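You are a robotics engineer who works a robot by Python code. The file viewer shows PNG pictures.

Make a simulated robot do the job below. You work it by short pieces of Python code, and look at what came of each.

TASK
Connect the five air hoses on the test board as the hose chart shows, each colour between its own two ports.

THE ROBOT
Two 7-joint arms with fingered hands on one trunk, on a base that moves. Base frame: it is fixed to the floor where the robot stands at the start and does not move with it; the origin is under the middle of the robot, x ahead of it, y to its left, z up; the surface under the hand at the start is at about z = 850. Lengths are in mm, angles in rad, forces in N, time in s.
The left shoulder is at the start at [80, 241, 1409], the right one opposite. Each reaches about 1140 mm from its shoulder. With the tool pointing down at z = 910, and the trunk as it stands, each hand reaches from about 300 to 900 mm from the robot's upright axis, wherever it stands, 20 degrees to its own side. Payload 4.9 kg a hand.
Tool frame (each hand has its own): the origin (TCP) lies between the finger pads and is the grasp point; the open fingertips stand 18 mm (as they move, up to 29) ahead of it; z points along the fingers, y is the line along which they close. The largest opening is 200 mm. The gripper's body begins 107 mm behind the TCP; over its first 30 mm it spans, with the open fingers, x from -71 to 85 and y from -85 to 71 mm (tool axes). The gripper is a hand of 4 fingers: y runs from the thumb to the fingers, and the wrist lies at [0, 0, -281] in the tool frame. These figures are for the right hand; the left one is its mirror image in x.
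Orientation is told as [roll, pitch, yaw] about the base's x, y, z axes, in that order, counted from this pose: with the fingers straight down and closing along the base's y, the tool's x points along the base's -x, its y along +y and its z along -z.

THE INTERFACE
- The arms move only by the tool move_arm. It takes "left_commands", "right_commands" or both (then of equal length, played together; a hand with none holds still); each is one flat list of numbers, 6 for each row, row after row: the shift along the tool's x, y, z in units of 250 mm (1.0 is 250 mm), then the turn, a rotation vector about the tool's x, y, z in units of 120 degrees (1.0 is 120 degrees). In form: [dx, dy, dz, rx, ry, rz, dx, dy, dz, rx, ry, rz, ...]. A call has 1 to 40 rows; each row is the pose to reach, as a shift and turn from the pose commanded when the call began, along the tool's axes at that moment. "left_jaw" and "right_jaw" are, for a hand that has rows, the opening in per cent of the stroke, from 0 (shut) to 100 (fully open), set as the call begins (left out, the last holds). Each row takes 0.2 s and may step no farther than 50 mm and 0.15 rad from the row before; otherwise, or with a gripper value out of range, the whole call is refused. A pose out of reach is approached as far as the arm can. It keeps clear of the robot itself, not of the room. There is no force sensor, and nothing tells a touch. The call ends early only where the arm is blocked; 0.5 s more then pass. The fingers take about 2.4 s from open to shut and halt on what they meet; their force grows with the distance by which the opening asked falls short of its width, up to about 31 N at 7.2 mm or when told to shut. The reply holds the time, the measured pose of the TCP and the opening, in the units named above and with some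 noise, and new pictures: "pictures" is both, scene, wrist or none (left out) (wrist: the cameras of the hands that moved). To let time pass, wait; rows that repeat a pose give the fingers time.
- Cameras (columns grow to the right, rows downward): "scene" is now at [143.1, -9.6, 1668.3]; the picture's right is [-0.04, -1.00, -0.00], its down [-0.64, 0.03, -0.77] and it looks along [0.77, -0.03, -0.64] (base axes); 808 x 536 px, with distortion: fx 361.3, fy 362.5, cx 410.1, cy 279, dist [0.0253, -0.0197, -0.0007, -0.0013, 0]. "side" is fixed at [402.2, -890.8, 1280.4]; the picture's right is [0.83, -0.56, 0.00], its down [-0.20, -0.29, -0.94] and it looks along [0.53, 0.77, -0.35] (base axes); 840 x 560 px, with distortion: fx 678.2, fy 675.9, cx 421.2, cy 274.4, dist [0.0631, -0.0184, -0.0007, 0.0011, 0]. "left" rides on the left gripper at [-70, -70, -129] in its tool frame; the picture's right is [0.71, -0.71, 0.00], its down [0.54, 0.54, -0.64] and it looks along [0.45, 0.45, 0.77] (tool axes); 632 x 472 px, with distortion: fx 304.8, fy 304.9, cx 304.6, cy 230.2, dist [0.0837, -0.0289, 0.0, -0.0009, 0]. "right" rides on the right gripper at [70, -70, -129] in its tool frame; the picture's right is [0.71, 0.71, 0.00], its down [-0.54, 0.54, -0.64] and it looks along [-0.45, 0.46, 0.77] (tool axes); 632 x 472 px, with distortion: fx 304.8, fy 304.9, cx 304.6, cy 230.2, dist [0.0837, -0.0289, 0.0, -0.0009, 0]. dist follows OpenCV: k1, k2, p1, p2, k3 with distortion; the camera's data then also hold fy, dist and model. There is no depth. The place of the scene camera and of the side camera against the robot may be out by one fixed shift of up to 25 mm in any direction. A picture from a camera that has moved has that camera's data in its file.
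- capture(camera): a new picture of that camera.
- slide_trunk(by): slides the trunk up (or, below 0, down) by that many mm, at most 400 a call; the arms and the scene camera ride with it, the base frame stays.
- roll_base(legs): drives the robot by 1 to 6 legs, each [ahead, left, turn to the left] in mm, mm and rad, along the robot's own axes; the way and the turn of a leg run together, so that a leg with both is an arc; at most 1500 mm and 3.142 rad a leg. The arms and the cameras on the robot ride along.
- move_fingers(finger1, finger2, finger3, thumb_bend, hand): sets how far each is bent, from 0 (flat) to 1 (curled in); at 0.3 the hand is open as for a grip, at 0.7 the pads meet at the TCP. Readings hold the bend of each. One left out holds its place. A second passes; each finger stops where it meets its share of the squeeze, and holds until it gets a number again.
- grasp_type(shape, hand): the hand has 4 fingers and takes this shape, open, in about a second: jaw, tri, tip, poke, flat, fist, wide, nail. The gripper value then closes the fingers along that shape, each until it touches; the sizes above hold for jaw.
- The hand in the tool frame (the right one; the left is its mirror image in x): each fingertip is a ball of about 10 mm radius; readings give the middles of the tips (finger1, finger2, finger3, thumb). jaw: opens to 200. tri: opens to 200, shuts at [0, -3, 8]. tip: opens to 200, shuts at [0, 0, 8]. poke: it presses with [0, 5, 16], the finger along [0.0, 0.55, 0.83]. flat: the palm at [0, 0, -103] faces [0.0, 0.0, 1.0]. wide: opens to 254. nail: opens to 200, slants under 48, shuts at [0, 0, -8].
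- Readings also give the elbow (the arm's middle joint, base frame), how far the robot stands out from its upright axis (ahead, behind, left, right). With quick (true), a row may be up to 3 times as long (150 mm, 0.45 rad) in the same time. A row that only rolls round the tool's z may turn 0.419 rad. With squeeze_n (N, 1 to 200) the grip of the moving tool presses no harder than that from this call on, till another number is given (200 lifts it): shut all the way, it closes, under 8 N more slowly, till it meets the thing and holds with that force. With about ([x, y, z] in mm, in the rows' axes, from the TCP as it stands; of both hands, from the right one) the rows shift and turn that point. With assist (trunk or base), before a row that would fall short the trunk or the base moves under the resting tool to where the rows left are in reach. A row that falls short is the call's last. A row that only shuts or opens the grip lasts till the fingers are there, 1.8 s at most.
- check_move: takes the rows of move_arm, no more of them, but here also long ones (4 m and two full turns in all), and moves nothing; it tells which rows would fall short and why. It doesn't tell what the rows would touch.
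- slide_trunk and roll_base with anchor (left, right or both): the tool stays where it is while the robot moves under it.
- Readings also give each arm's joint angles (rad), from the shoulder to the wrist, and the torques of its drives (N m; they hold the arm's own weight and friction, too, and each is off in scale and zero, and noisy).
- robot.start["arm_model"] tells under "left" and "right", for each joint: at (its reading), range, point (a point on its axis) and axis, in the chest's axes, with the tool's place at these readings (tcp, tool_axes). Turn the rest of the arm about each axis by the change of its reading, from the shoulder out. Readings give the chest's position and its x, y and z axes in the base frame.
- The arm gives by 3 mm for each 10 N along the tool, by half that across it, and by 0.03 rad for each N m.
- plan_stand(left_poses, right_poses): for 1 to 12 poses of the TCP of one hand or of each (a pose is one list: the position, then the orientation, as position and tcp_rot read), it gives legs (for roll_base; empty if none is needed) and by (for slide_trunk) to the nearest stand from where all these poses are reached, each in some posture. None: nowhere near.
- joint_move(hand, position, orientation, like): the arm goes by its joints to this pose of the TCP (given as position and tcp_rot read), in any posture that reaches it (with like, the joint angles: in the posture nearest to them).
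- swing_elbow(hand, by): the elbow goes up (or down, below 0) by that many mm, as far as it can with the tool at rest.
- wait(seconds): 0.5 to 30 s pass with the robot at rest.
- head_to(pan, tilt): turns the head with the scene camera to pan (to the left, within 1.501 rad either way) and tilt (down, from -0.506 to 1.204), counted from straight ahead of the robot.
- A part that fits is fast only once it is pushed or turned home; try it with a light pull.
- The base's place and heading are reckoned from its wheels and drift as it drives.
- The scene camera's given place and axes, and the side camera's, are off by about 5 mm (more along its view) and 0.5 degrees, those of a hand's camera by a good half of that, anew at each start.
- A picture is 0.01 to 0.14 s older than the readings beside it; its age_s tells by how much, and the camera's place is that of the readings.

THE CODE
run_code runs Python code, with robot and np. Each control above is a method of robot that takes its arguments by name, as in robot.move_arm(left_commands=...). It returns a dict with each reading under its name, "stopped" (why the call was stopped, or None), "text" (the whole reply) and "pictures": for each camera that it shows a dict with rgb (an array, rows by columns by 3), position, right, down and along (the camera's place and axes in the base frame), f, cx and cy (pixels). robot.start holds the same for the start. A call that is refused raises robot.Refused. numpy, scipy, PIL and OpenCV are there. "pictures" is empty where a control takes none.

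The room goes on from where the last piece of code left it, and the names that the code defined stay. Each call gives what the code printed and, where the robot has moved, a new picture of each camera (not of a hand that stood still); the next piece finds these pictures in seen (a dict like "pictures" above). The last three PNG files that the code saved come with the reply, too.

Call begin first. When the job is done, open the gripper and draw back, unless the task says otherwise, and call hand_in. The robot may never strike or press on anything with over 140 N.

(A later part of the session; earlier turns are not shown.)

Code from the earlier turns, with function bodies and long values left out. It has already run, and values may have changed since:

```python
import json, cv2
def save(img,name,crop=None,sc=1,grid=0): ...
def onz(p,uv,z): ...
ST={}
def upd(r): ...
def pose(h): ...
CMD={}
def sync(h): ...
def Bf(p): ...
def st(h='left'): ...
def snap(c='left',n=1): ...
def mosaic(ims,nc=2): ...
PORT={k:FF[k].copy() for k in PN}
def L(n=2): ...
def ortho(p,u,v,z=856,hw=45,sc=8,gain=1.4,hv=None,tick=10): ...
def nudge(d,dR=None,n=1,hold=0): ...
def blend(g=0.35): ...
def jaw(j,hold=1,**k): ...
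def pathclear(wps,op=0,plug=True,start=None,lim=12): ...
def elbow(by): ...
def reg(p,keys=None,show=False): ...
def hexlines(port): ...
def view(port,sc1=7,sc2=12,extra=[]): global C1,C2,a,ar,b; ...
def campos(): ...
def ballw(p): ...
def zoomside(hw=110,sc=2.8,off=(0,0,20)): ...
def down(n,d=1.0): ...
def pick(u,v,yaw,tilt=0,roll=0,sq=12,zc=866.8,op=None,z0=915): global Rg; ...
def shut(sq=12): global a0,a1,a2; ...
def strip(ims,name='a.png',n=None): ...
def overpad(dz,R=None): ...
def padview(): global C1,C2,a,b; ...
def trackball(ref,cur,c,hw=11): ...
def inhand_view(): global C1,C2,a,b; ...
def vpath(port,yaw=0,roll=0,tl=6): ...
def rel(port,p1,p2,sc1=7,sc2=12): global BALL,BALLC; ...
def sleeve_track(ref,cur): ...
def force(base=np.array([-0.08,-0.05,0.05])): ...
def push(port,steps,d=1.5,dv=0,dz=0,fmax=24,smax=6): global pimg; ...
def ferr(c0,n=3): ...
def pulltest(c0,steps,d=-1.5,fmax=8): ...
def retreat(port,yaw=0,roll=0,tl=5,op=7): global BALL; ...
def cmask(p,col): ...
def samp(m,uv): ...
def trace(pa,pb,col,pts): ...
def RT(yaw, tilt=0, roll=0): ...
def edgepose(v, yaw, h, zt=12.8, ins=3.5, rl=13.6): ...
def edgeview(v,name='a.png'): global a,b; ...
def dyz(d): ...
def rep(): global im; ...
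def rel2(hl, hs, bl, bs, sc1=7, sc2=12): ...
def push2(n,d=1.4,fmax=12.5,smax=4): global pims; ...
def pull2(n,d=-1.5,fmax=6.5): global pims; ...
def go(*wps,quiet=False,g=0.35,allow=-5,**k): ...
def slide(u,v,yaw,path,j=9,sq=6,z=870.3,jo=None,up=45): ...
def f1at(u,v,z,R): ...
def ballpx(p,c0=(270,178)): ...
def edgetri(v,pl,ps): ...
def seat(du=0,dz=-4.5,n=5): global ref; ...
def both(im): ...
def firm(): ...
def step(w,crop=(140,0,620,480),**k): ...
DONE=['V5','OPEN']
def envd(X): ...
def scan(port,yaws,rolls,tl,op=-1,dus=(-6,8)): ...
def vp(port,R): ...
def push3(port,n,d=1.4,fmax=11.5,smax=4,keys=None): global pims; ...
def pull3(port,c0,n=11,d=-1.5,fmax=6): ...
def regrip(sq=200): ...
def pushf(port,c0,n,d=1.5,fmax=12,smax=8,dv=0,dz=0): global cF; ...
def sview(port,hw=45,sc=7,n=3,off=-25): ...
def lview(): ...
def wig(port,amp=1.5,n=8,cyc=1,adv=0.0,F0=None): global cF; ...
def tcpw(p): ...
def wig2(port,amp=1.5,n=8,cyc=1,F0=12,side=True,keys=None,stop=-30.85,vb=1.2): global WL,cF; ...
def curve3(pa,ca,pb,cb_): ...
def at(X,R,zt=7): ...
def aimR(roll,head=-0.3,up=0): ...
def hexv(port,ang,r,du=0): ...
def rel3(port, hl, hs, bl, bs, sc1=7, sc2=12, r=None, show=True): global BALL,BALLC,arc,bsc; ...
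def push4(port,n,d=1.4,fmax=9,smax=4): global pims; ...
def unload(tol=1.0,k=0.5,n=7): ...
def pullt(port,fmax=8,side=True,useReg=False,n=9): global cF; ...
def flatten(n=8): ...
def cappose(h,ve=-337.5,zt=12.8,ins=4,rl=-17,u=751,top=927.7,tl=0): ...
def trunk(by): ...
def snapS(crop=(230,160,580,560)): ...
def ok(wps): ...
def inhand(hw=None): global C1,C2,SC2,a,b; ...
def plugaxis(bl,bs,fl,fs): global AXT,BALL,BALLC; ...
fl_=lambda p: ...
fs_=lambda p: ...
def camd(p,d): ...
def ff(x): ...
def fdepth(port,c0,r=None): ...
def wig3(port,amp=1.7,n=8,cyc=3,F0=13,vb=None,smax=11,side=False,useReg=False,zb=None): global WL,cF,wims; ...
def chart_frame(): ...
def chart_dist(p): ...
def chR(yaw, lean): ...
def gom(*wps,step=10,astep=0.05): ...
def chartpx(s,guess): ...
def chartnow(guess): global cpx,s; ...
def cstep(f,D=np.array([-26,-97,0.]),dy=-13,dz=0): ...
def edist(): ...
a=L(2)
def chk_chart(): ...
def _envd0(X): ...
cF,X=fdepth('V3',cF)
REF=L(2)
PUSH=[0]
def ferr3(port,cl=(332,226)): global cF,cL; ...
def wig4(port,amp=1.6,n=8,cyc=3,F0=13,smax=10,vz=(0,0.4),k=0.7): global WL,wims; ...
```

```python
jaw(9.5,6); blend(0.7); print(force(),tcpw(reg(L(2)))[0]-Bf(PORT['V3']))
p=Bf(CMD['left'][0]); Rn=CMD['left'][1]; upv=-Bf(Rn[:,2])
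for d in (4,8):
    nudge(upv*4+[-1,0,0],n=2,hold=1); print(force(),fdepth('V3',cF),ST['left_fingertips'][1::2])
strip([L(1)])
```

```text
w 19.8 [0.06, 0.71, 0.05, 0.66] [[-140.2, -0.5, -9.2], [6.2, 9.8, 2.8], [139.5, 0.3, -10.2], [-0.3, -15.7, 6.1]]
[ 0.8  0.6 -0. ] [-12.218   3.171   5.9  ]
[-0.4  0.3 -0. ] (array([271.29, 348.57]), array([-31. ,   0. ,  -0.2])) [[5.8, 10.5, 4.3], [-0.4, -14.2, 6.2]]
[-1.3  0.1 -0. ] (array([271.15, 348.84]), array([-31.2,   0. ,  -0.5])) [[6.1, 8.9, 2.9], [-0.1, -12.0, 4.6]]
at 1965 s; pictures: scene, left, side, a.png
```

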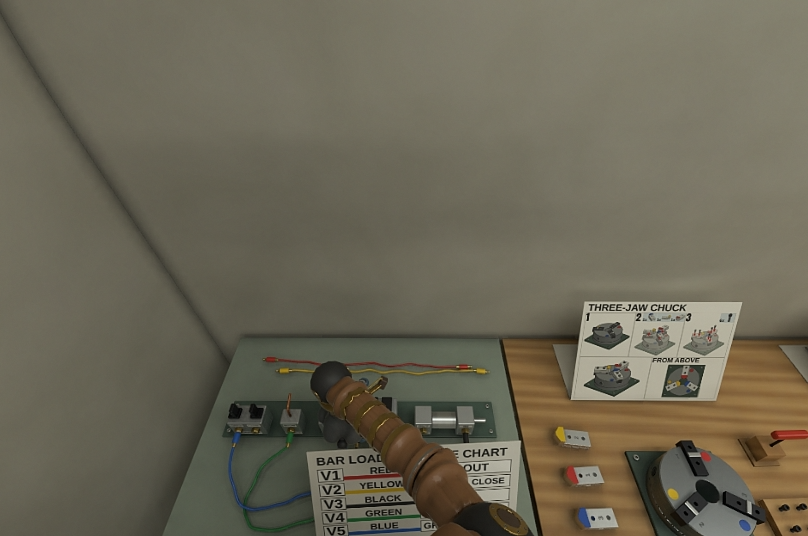

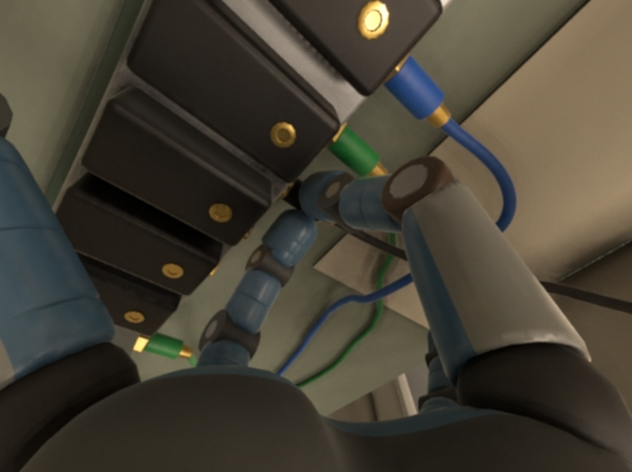

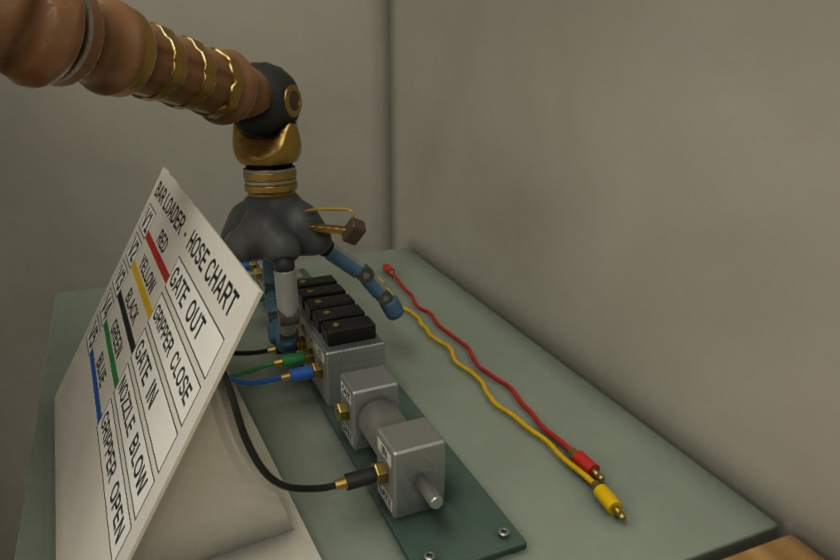

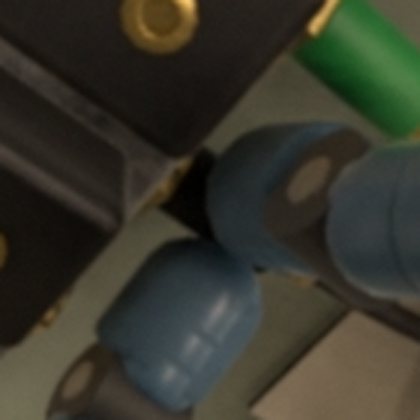

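```python
nudge(upv*6+[-1,0,0],n=2,hold=1); print(force(),ST['left_fingertips'][1::2])
jaw(14,4); blend(0.7)
p=Bf(CMD['left'][0]); print(p)
wps=[(p+[-1,-1,14],Rn),(p+[1,-2,34],Rn),(p+[14,-2,56],Rn),(p+[36,-2,78],Rn),(p+[70,-2,95],Rn)]
pathclear(wps,op=9,plug=False,lim=8)
```

```text
[-0.2 -0.4  0. ] [[0.7, 17.2, 7.3], [-0.2, -17.8, 7.9]]
w 26.9 [0.0, 0.64, 0.0, 0.65] [[-145.9, -0.1, -13.1], [0.0, 24.1, 8.9], [146.6, 0.1, -12.7], [0.6, -23.0, 7.6]]
[704.494 -30.944 914.089]
[703.5 -31.9 928.1] {}
[705.5 -32.9 948.1] {}
[718.5 -32.9 970.1] {}
[740.5 -32.9 992.1] {}
[ 774.5  -32.9 1009.1] {}
at 1967 s; pictures: scene, left, side
```

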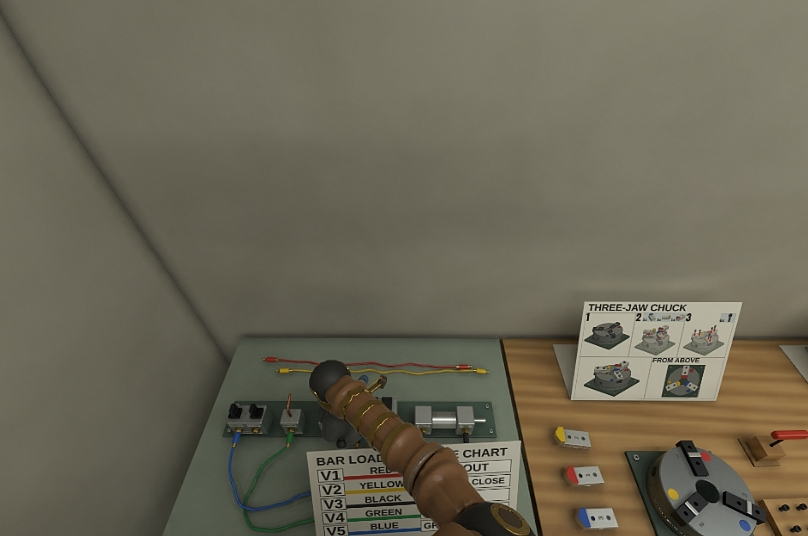

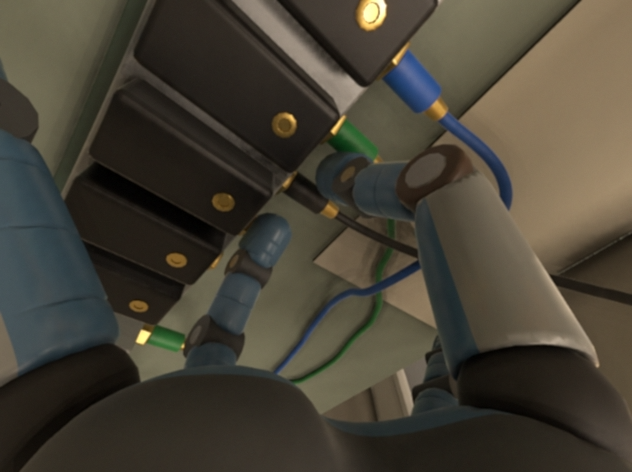

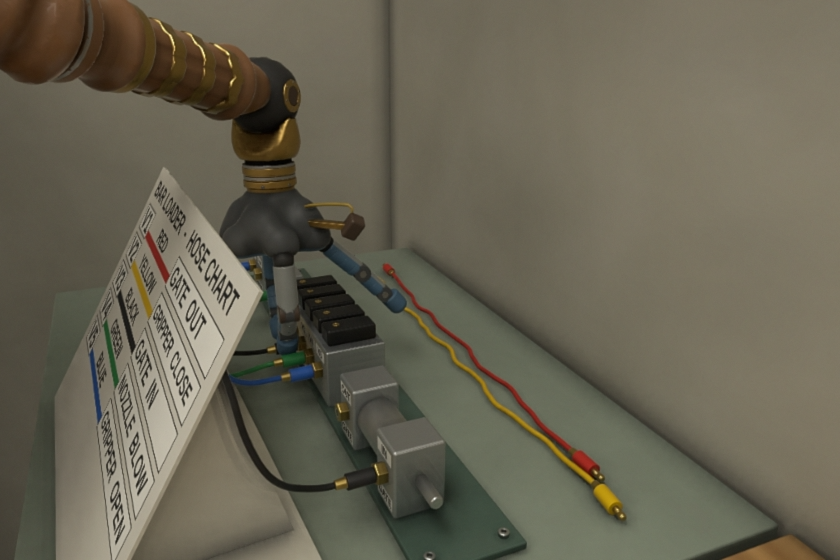

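```python
go(*wps,step=12); DONE.append('V3'); chk_chart()
go(((810,-60,1090),30),((800,-110,1150),60),step=25)
print(fdepth('V3',cF),fdepth('V4',(278,361.5)),fdepth('V5',(285.4,376.4)),fdepth('IN',(340.4,483.4)))
save(L(2),'a.png',sc=2); save(sview('V4',hw=60,sc=9,n=5),'b.png')
```

```text
uvz [ 774.2  -33.9 1010.2] rpy [-4.2 -0.5 -5. ] q [-1.21  1.02  1.92  1.84 -0.89 -1.48  0.7 ] elb [ 458. -267. 1372.] {'fore': 155, 'upper': 232, 'wrist': 133, 'palm': 95, 'cam': 203} t 1972.2
chart [[163.10000610351562, 166.3000030517578], [259.0, 291.0]] [ 597.   33. 1116.] [ 619. -388. 1116.]
uvz [ 801.2 -110.6 1150.6] rpy [-0.2 -0.3 60.2] q [-1.27  1.35  1.83  1.9  -1.28 -1.4   1.93] elb [ 457. -331. 1511.] {'fore': 295, 'upper': 358, 'wrist': 227, 'palm': 172, 'cam': 299} t 1975.5
(array([271.14, 348.65]), array([-31.2,   0. ,  -0.2])) (array([277.73, 361.27]), array([-31.3,   0. ,   0.4])) (array([285.36, 375.83]), array([-30.9,   0. ,  -0.2])) (array([340.7 , 482.93]), array([-30.1,   0. ,  -0.4]))
at 1975 s; pictures: scene, left, side, a.png, b.png
```

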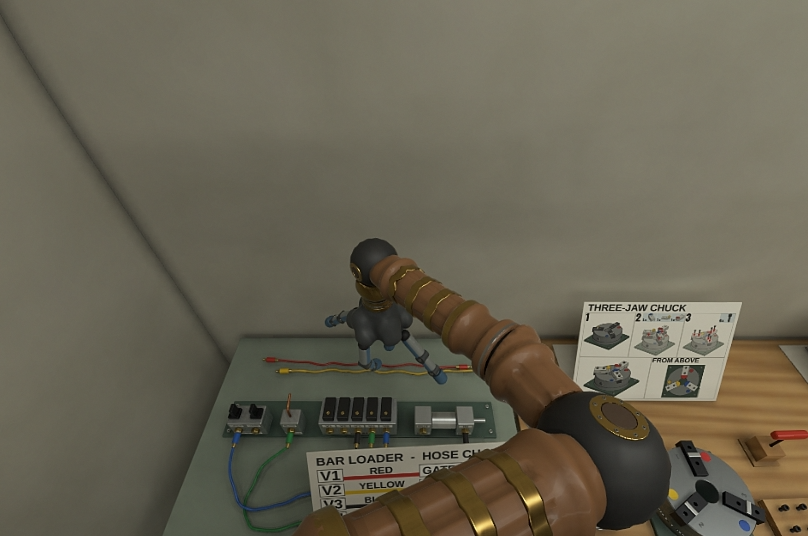

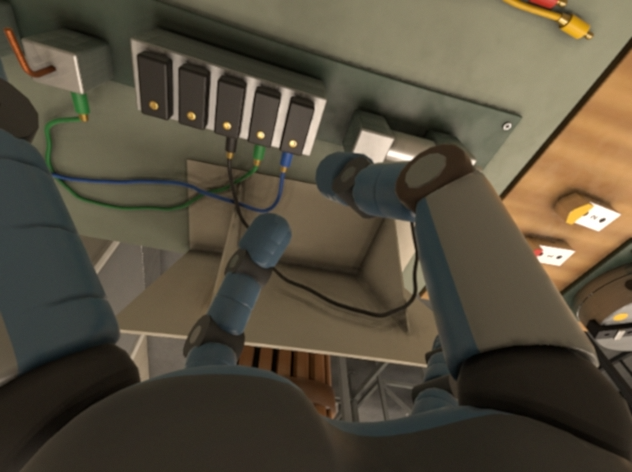

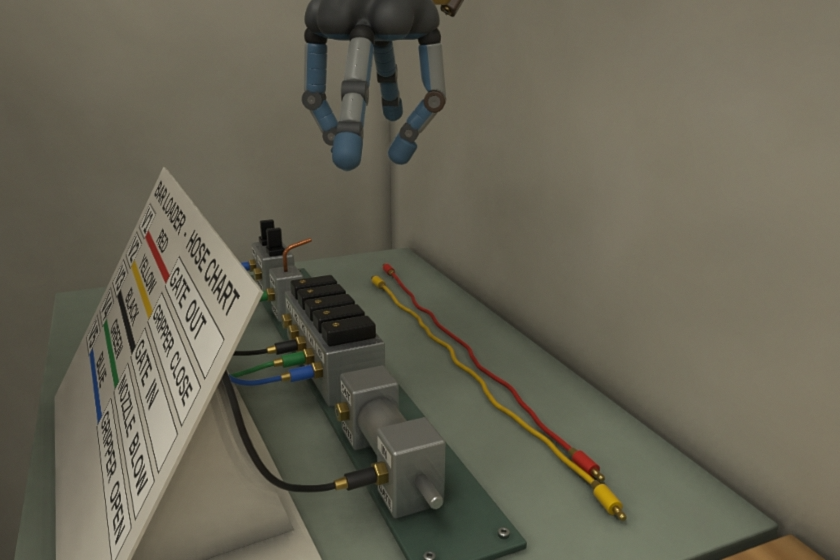

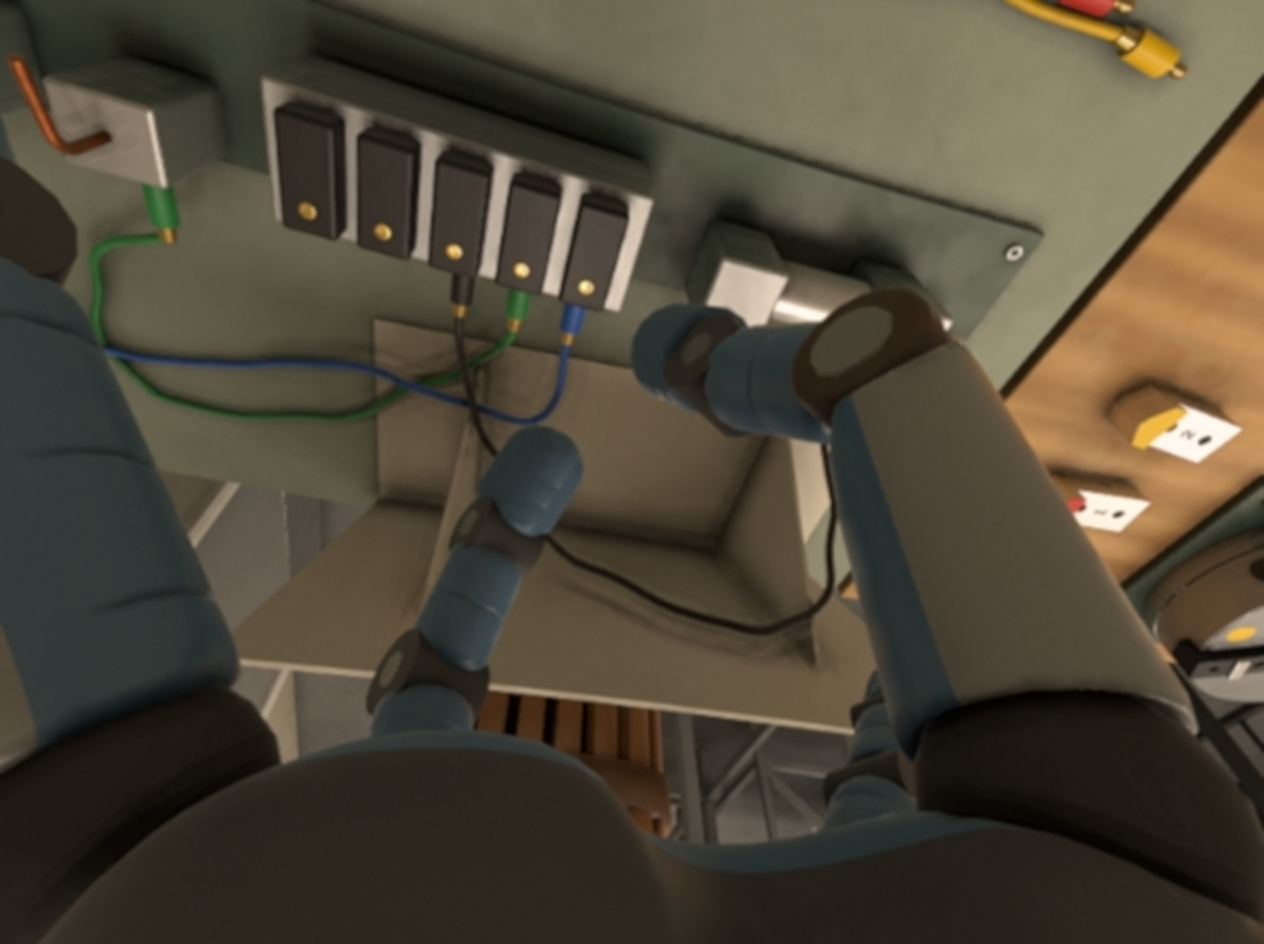

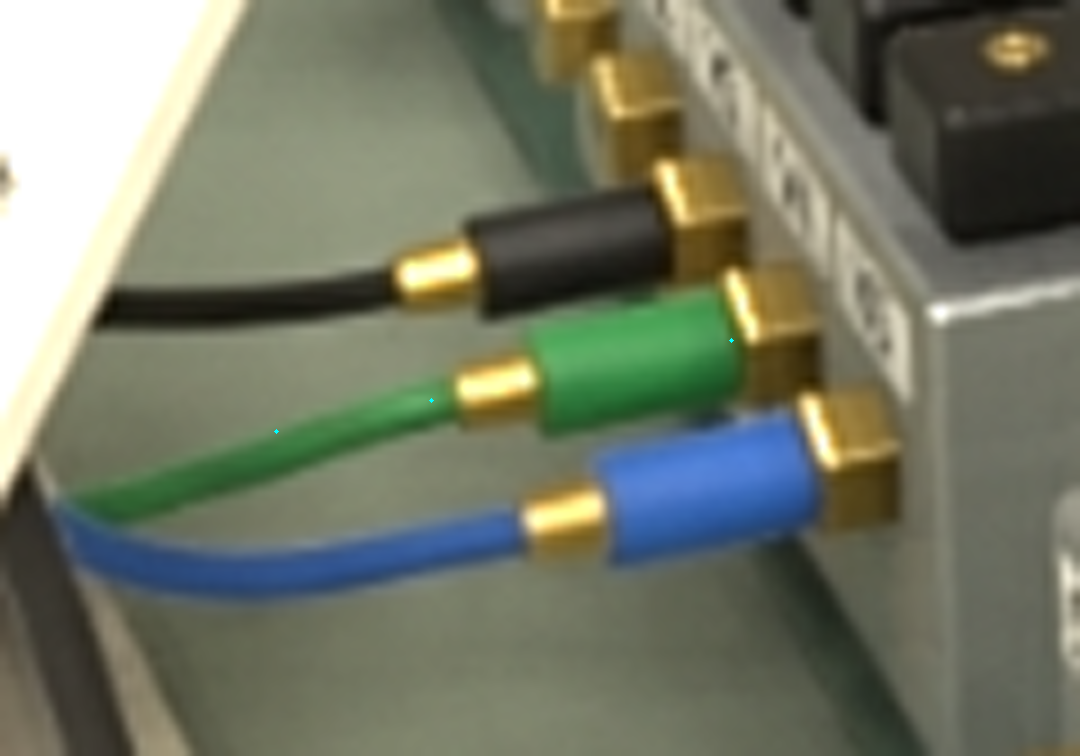

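```python
sc_=snap('scene',1)
print([Bf(onz(sc_,p,850)).round() for p in [(556,346),(573,400),(503,340),(514,420)]])
wps=[((860,-160,1150),20),((890,-240,1120),-40),((915,-340,1050),-90),((920,-385,970),-90)]
ok(wps); pathclear(wps,op=5,plug=False)
jaw(10,1)
go(*wps,step=30); print(edist(),ST['chest position'])
im=L(3); save(ortho(im,925,-375,857,hw=50,hv=70,sc=7),'a.png')
```

```text
[array([1017., -657.,  850.]), array([ 830., -655.,  850.]), array([1040., -487.,  850.]), array([ 771., -470.,  850.])]
[[860, -160, 1150], [890, -240, 1120], [915, -340, 1050], [920, -385, 970]] every row is in reach
[ 860 -160 1150] {}
[ 890 -240 1120] {}
[ 915 -340 1050] {}
[ 920 -385  970] {}
w 17.8 [0.0, 0.7, 0.0, 0.67] [[-141.0, 0.0, -9.2], [-0.1, 14.6, 5.7], [145.0, -0.4, -11.9], [0.0, -15.9, 7.3]]
uvz [ 919.3 -383.8  969.1] rpy [  0.2   0.  -89.7] q [-0.9   1.09  1.47  0.53 -1.23 -1.2   0.34] elb [ 567. -218. 1413.] {'fore': 195, 'upper': 231, 'wrist': 253, 'palm': 223, 'cam': 209} t 1984.7
396 [178.7, -215.0, 1615.1]
at 1985 s; pictures: scene, left, side, a.png
```

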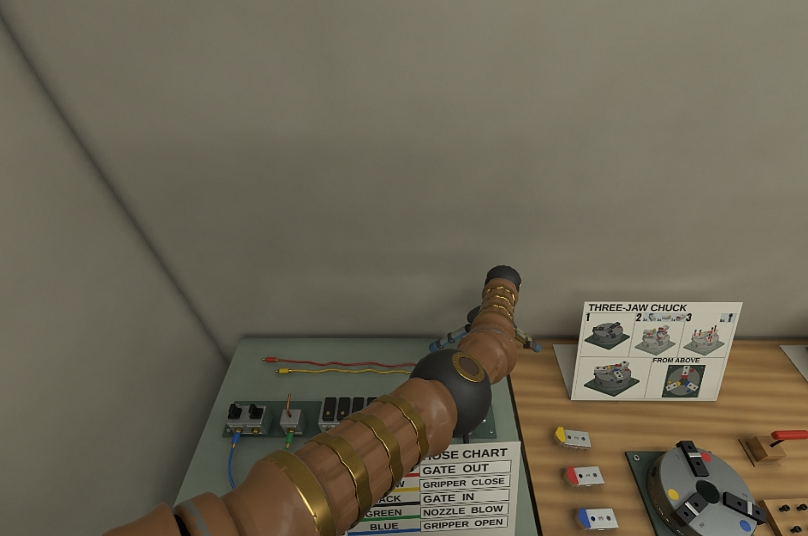

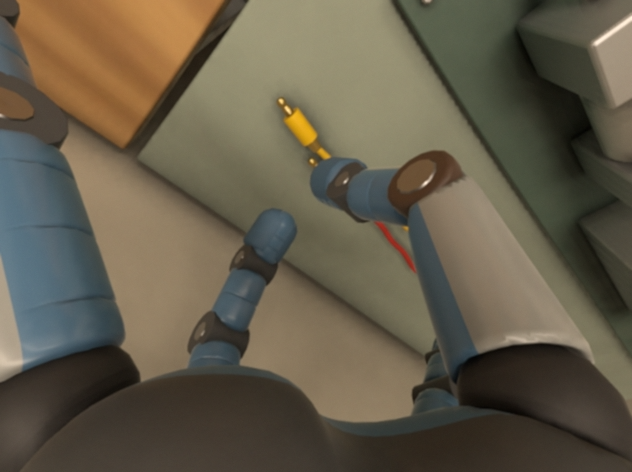

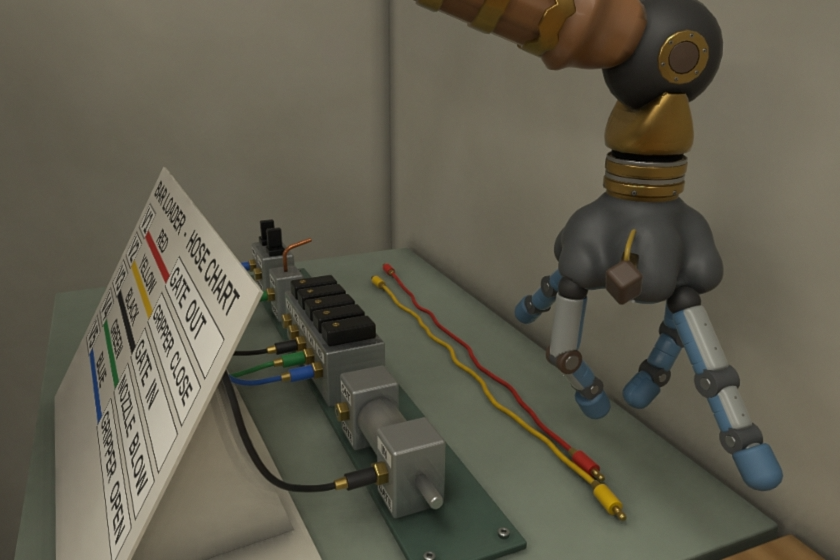

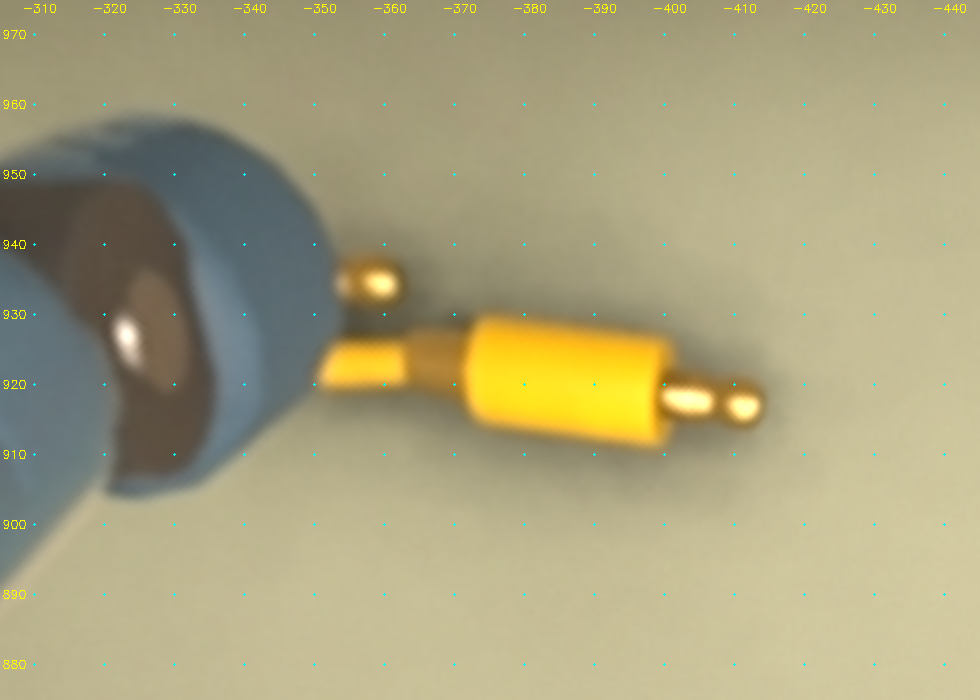

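```python
r=upd(robot.slide_trunk(by=-80,anchor='left')); sync('left'); st()
jaw(10,3)
pick(921.0,-383.8,-98)
a0=L(2); save(np.hstack([ortho(a0,921,-386,857,hw=35),cv2.resize(np.clip(a0['rgb'][130:270,230:370]*1.25,0,255).astype(np.uint8),(560,560),interpolation=cv2.INTER_CUBIC)]),'a.png')
```

```text
uvz [ 918.6 -384.6  971.1] rpy [  0.1  -0.  -89.8] q [-1.05  1.16  1.51  0.83 -1.22 -1.34  0.19] elb [ 528. -270. 1362.] {'fore': 160, 'upper': 193, 'wrist': 252, 'palm': 222, 'cam': 208} t 1986.7
w 19.6 [0.0, 0.66, 0.0, 0.66] [[-143.1, -0.2, -10.4], [0.1, 19.3, 8.2], [145.4, -0.2, -13.3], [0.0, -20.1, 7.9]]
uvz [ 922.2 -384.6  870.3] rpy [  0.    0.1 -97.9] q [-0.73  1.09  1.37  0.21 -1.27 -1.14  0.36] elb [ 613. -167. 1335.] {'fore': 137, 'upper': 153, 'wrist': 255, 'palm': 248, 'cam': 229} t 1993.9
[[-143.1, -0.2, -10.4], [-0.4, 19.5, 8.2], [145.4, -0.2, -13.3], [-0.2, -19.4, 8.1]]
at 1994 s; pictures: scene, right, left, side, a.png
```

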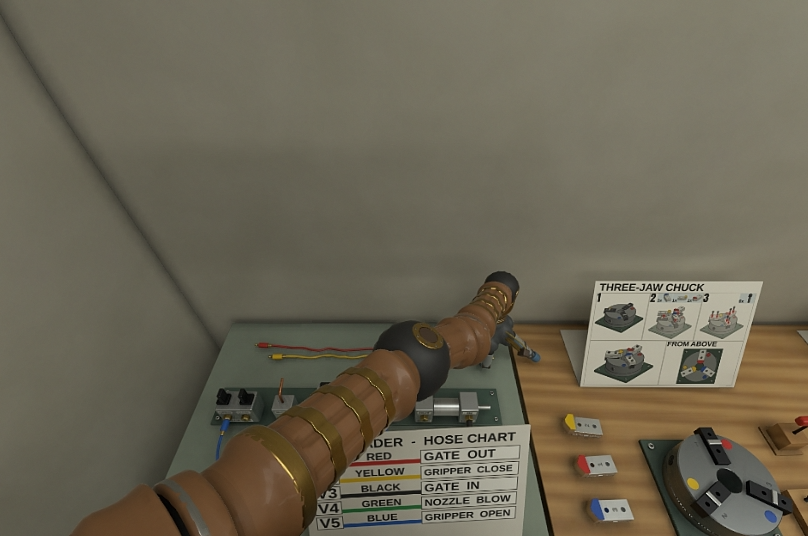

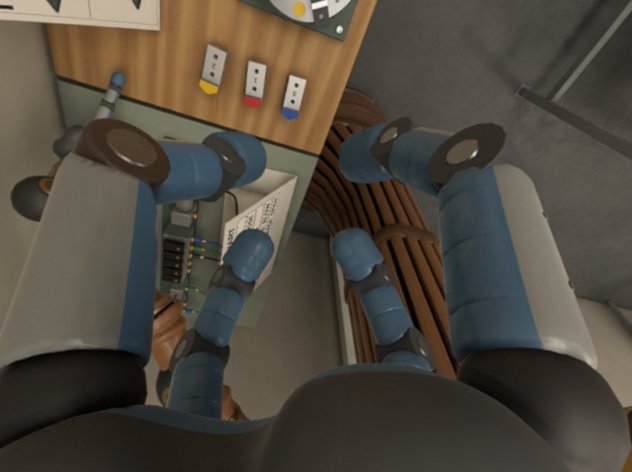

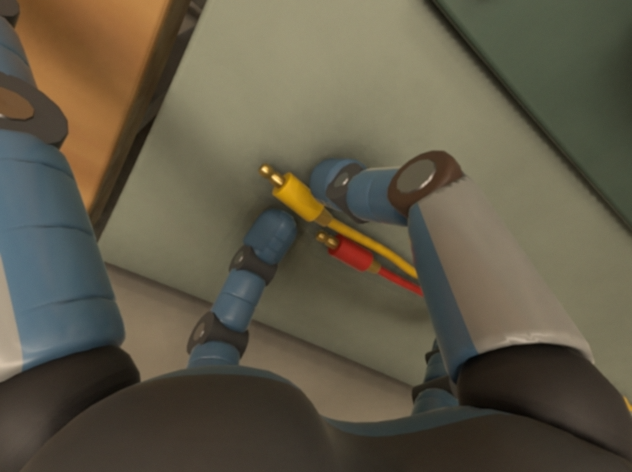

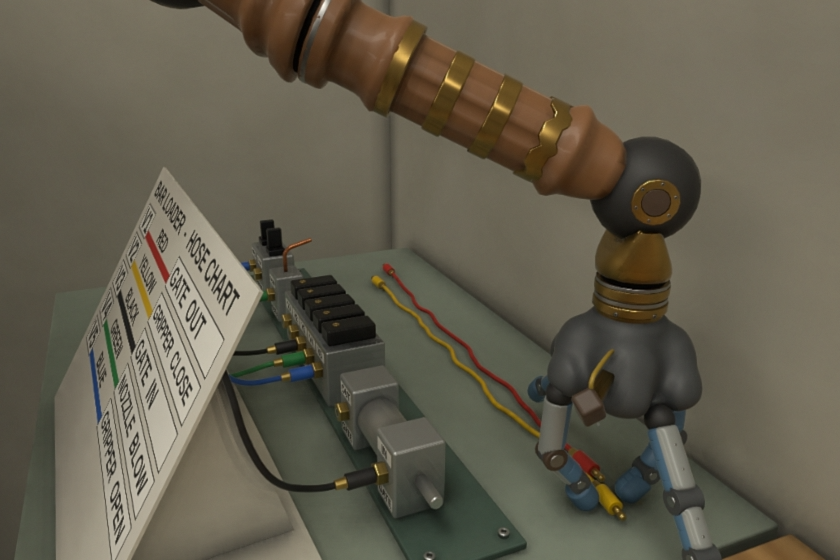

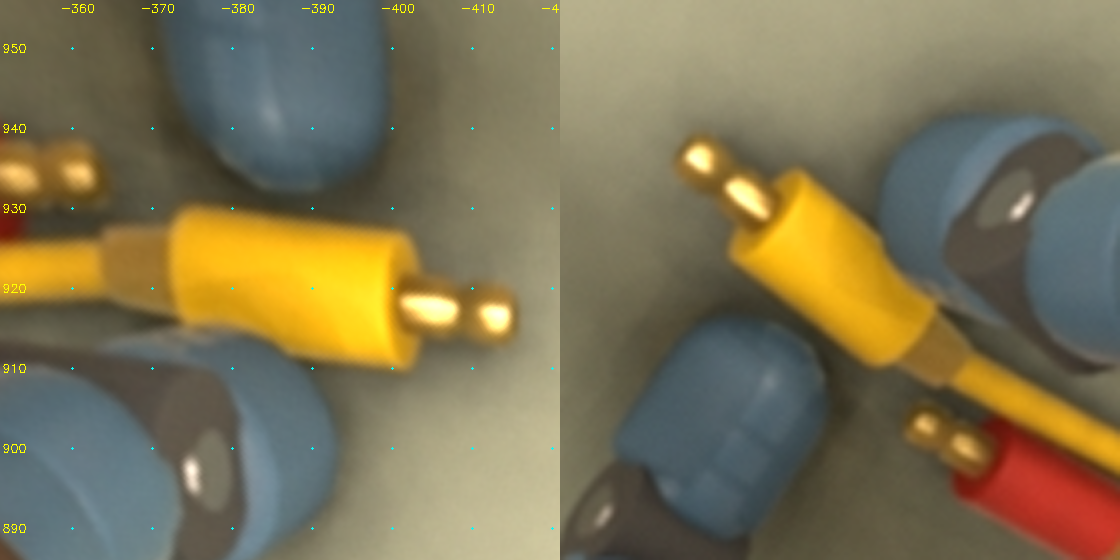

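```python
nudge((-1.2,0,-1.2),hold=2); st()
shut(); st()
```

```text
uvz [ 922.2 -384.7  870.3] rpy [  0.1   0.1 -97.9] q [-0.73  1.09  1.37  0.2  -1.28 -1.13  0.37] elb [ 615. -166. 1335.] {'fore': 134, 'upper': 151, 'wrist': 253, 'palm': 247, 'cam': 228} t 1994.8
w 11.5 [0.19, 0.68, 0.24, 0.68] [[-125.6, -0.2, 2.1], [-0.2, 15.0, 7.1], [119.1, -0.1, 4.9], [-0.4, -13.0, 7.3]]
[[-121.7, 0.3, 4.9], [0.0, 14.1, 7.3], [115.3, 0.5, 5.6], [0.2, -12.6, 8.3]] [0.22, 0.68, 0.26, 0.68]
uvz [ 919.7 -382.4  895.1] rpy [ -0.1   0.1 -97.8] q [-0.92  1.1   1.48  0.56 -1.23 -1.22  0.18] elb [ 562. -225. 1334.] {'fore': 124, 'upper': 155, 'wrist': 251, 'palm': 236, 'cam': 215} t 2000.7
at 2001 s; pictures: scene, left, side, a.png
```

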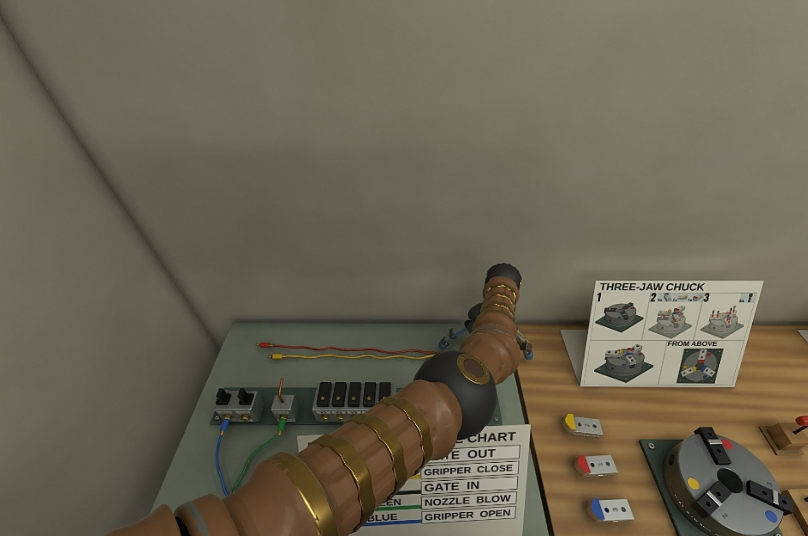

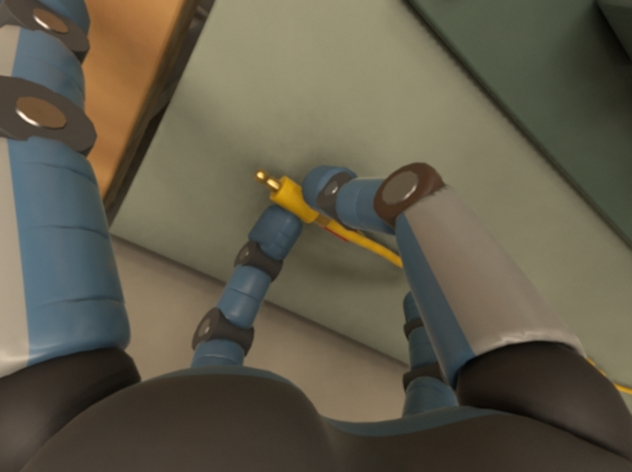

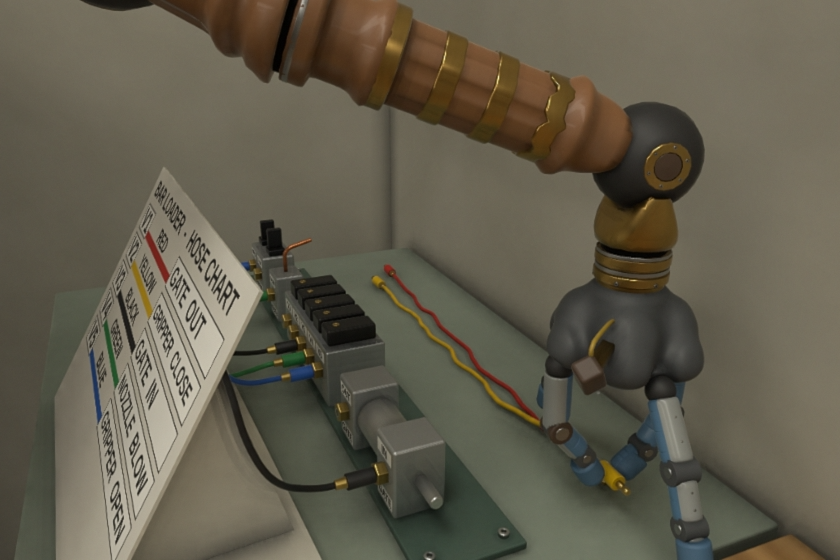

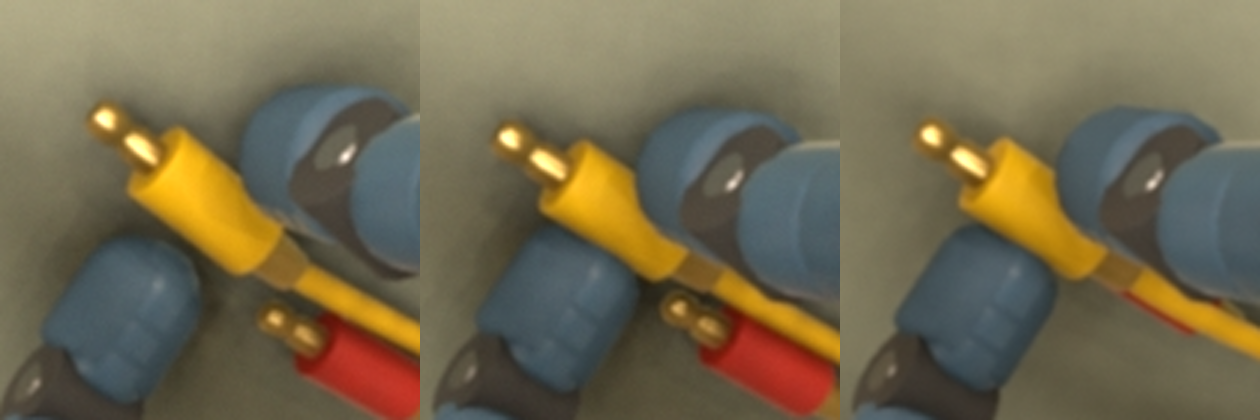

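```python
ref=L(2); cb=(261,176); cf=(323,220)
flatten(); print(both(L(2)))
sims=[]; CR2=(300,180,700,560)
for w in [((905,-370,950),RT(-98,0,0)),((870,-310,960),RT(-95,0,8)),((848,-257,915),RT(-90,0,17))]: step(w,crop=CR2,step=12,astep=0.05)
save(mosaic(sims,3),'a.png')
```

```text
[0.0, 0.69, 0.02, 0.68] [[-140.2, 0.2, -10.4], [0.0, 14.1, 7.3], [139.7, 0.0, -9.8], [0.2, -12.6, 8.3]]
(array([0.06, 0.1 ]), array([0.05, 0.18]))
(array([-0.07, -0.13]), array([0.45, 0.96])) [-0.2  0.4 -0. ] {'fore': 135, 'upper': 180, 'wrist': 237, 'palm': 210, 'cam': 182} [ 512. -270. 1339.]
(array([-0.04,  0.22]), array([0.53, 1.15])) [-0.7  0.7  0.1] {'fore': 135, 'upper': 180, 'wrist': 228, 'palm': 195, 'cam': 163} [ 501. -271. 1336.]
(array([-0.23, -0.26]), array([0.91, 1.78])) [-2.1 -0.2  0.6] {'fore': 112, 'upper': 150, 'wrist': 237, 'palm': 205, 'cam': 179} [ 530. -237. 1319.]
at 2013 s; pictures: scene, left, side, a.png
```

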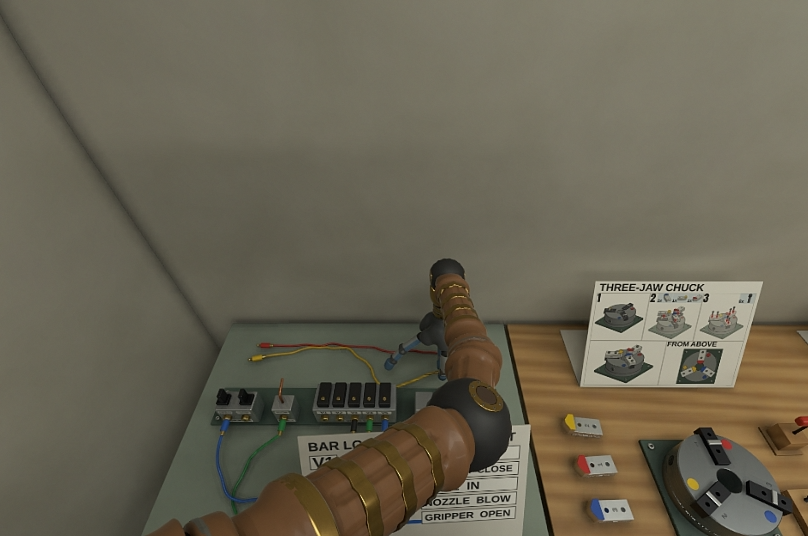

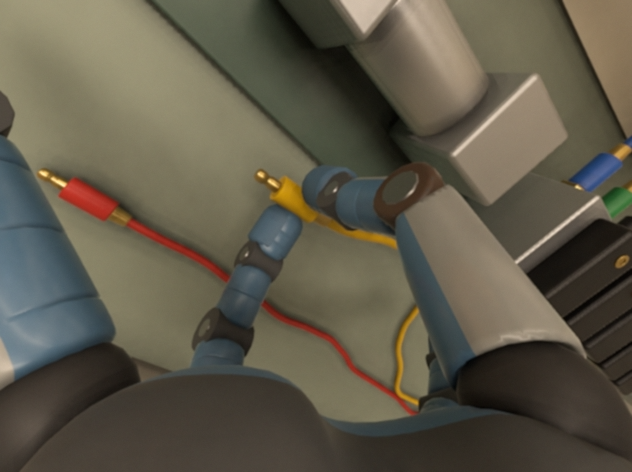

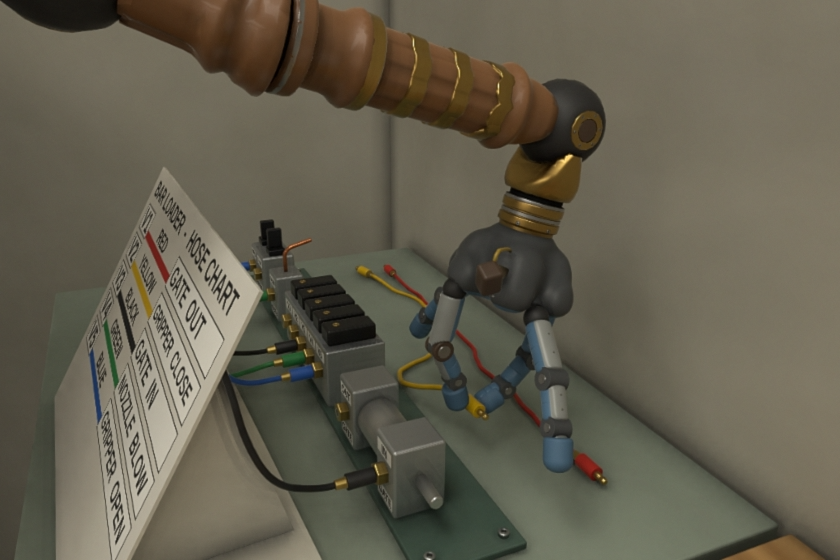

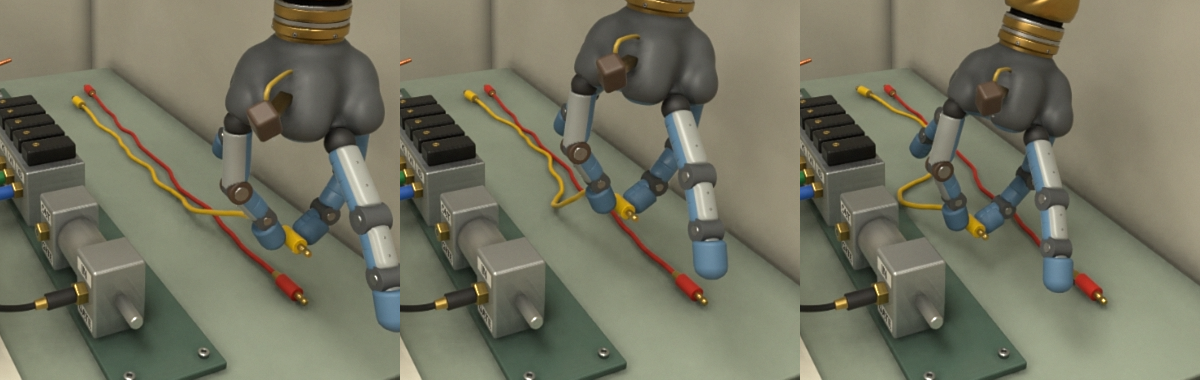

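```python
go(edgepose(-255,-90,16,rl=17),edgepose(-255,-90,4,rl=17),step=8)
edgeview(-255); print(both(a),force())
```

```text
uvz [ 820.6 -255.7  880. ] rpy [-17.2   0.1 -90.1] q [-1.05  1.01  1.62  1.02 -1.12 -1.55 -0.06] elb [ 515. -238. 1299.] {'fore': 81, 'upper': 141, 'wrist': 221, 'palm': 194, 'cam': 168} t 2015.0
(array([-0.38, -0.62]), array([0.68, 1.34])) [-1.7  0.2  0.5]
at 2015 s; pictures: scene, left, side, a.png
```

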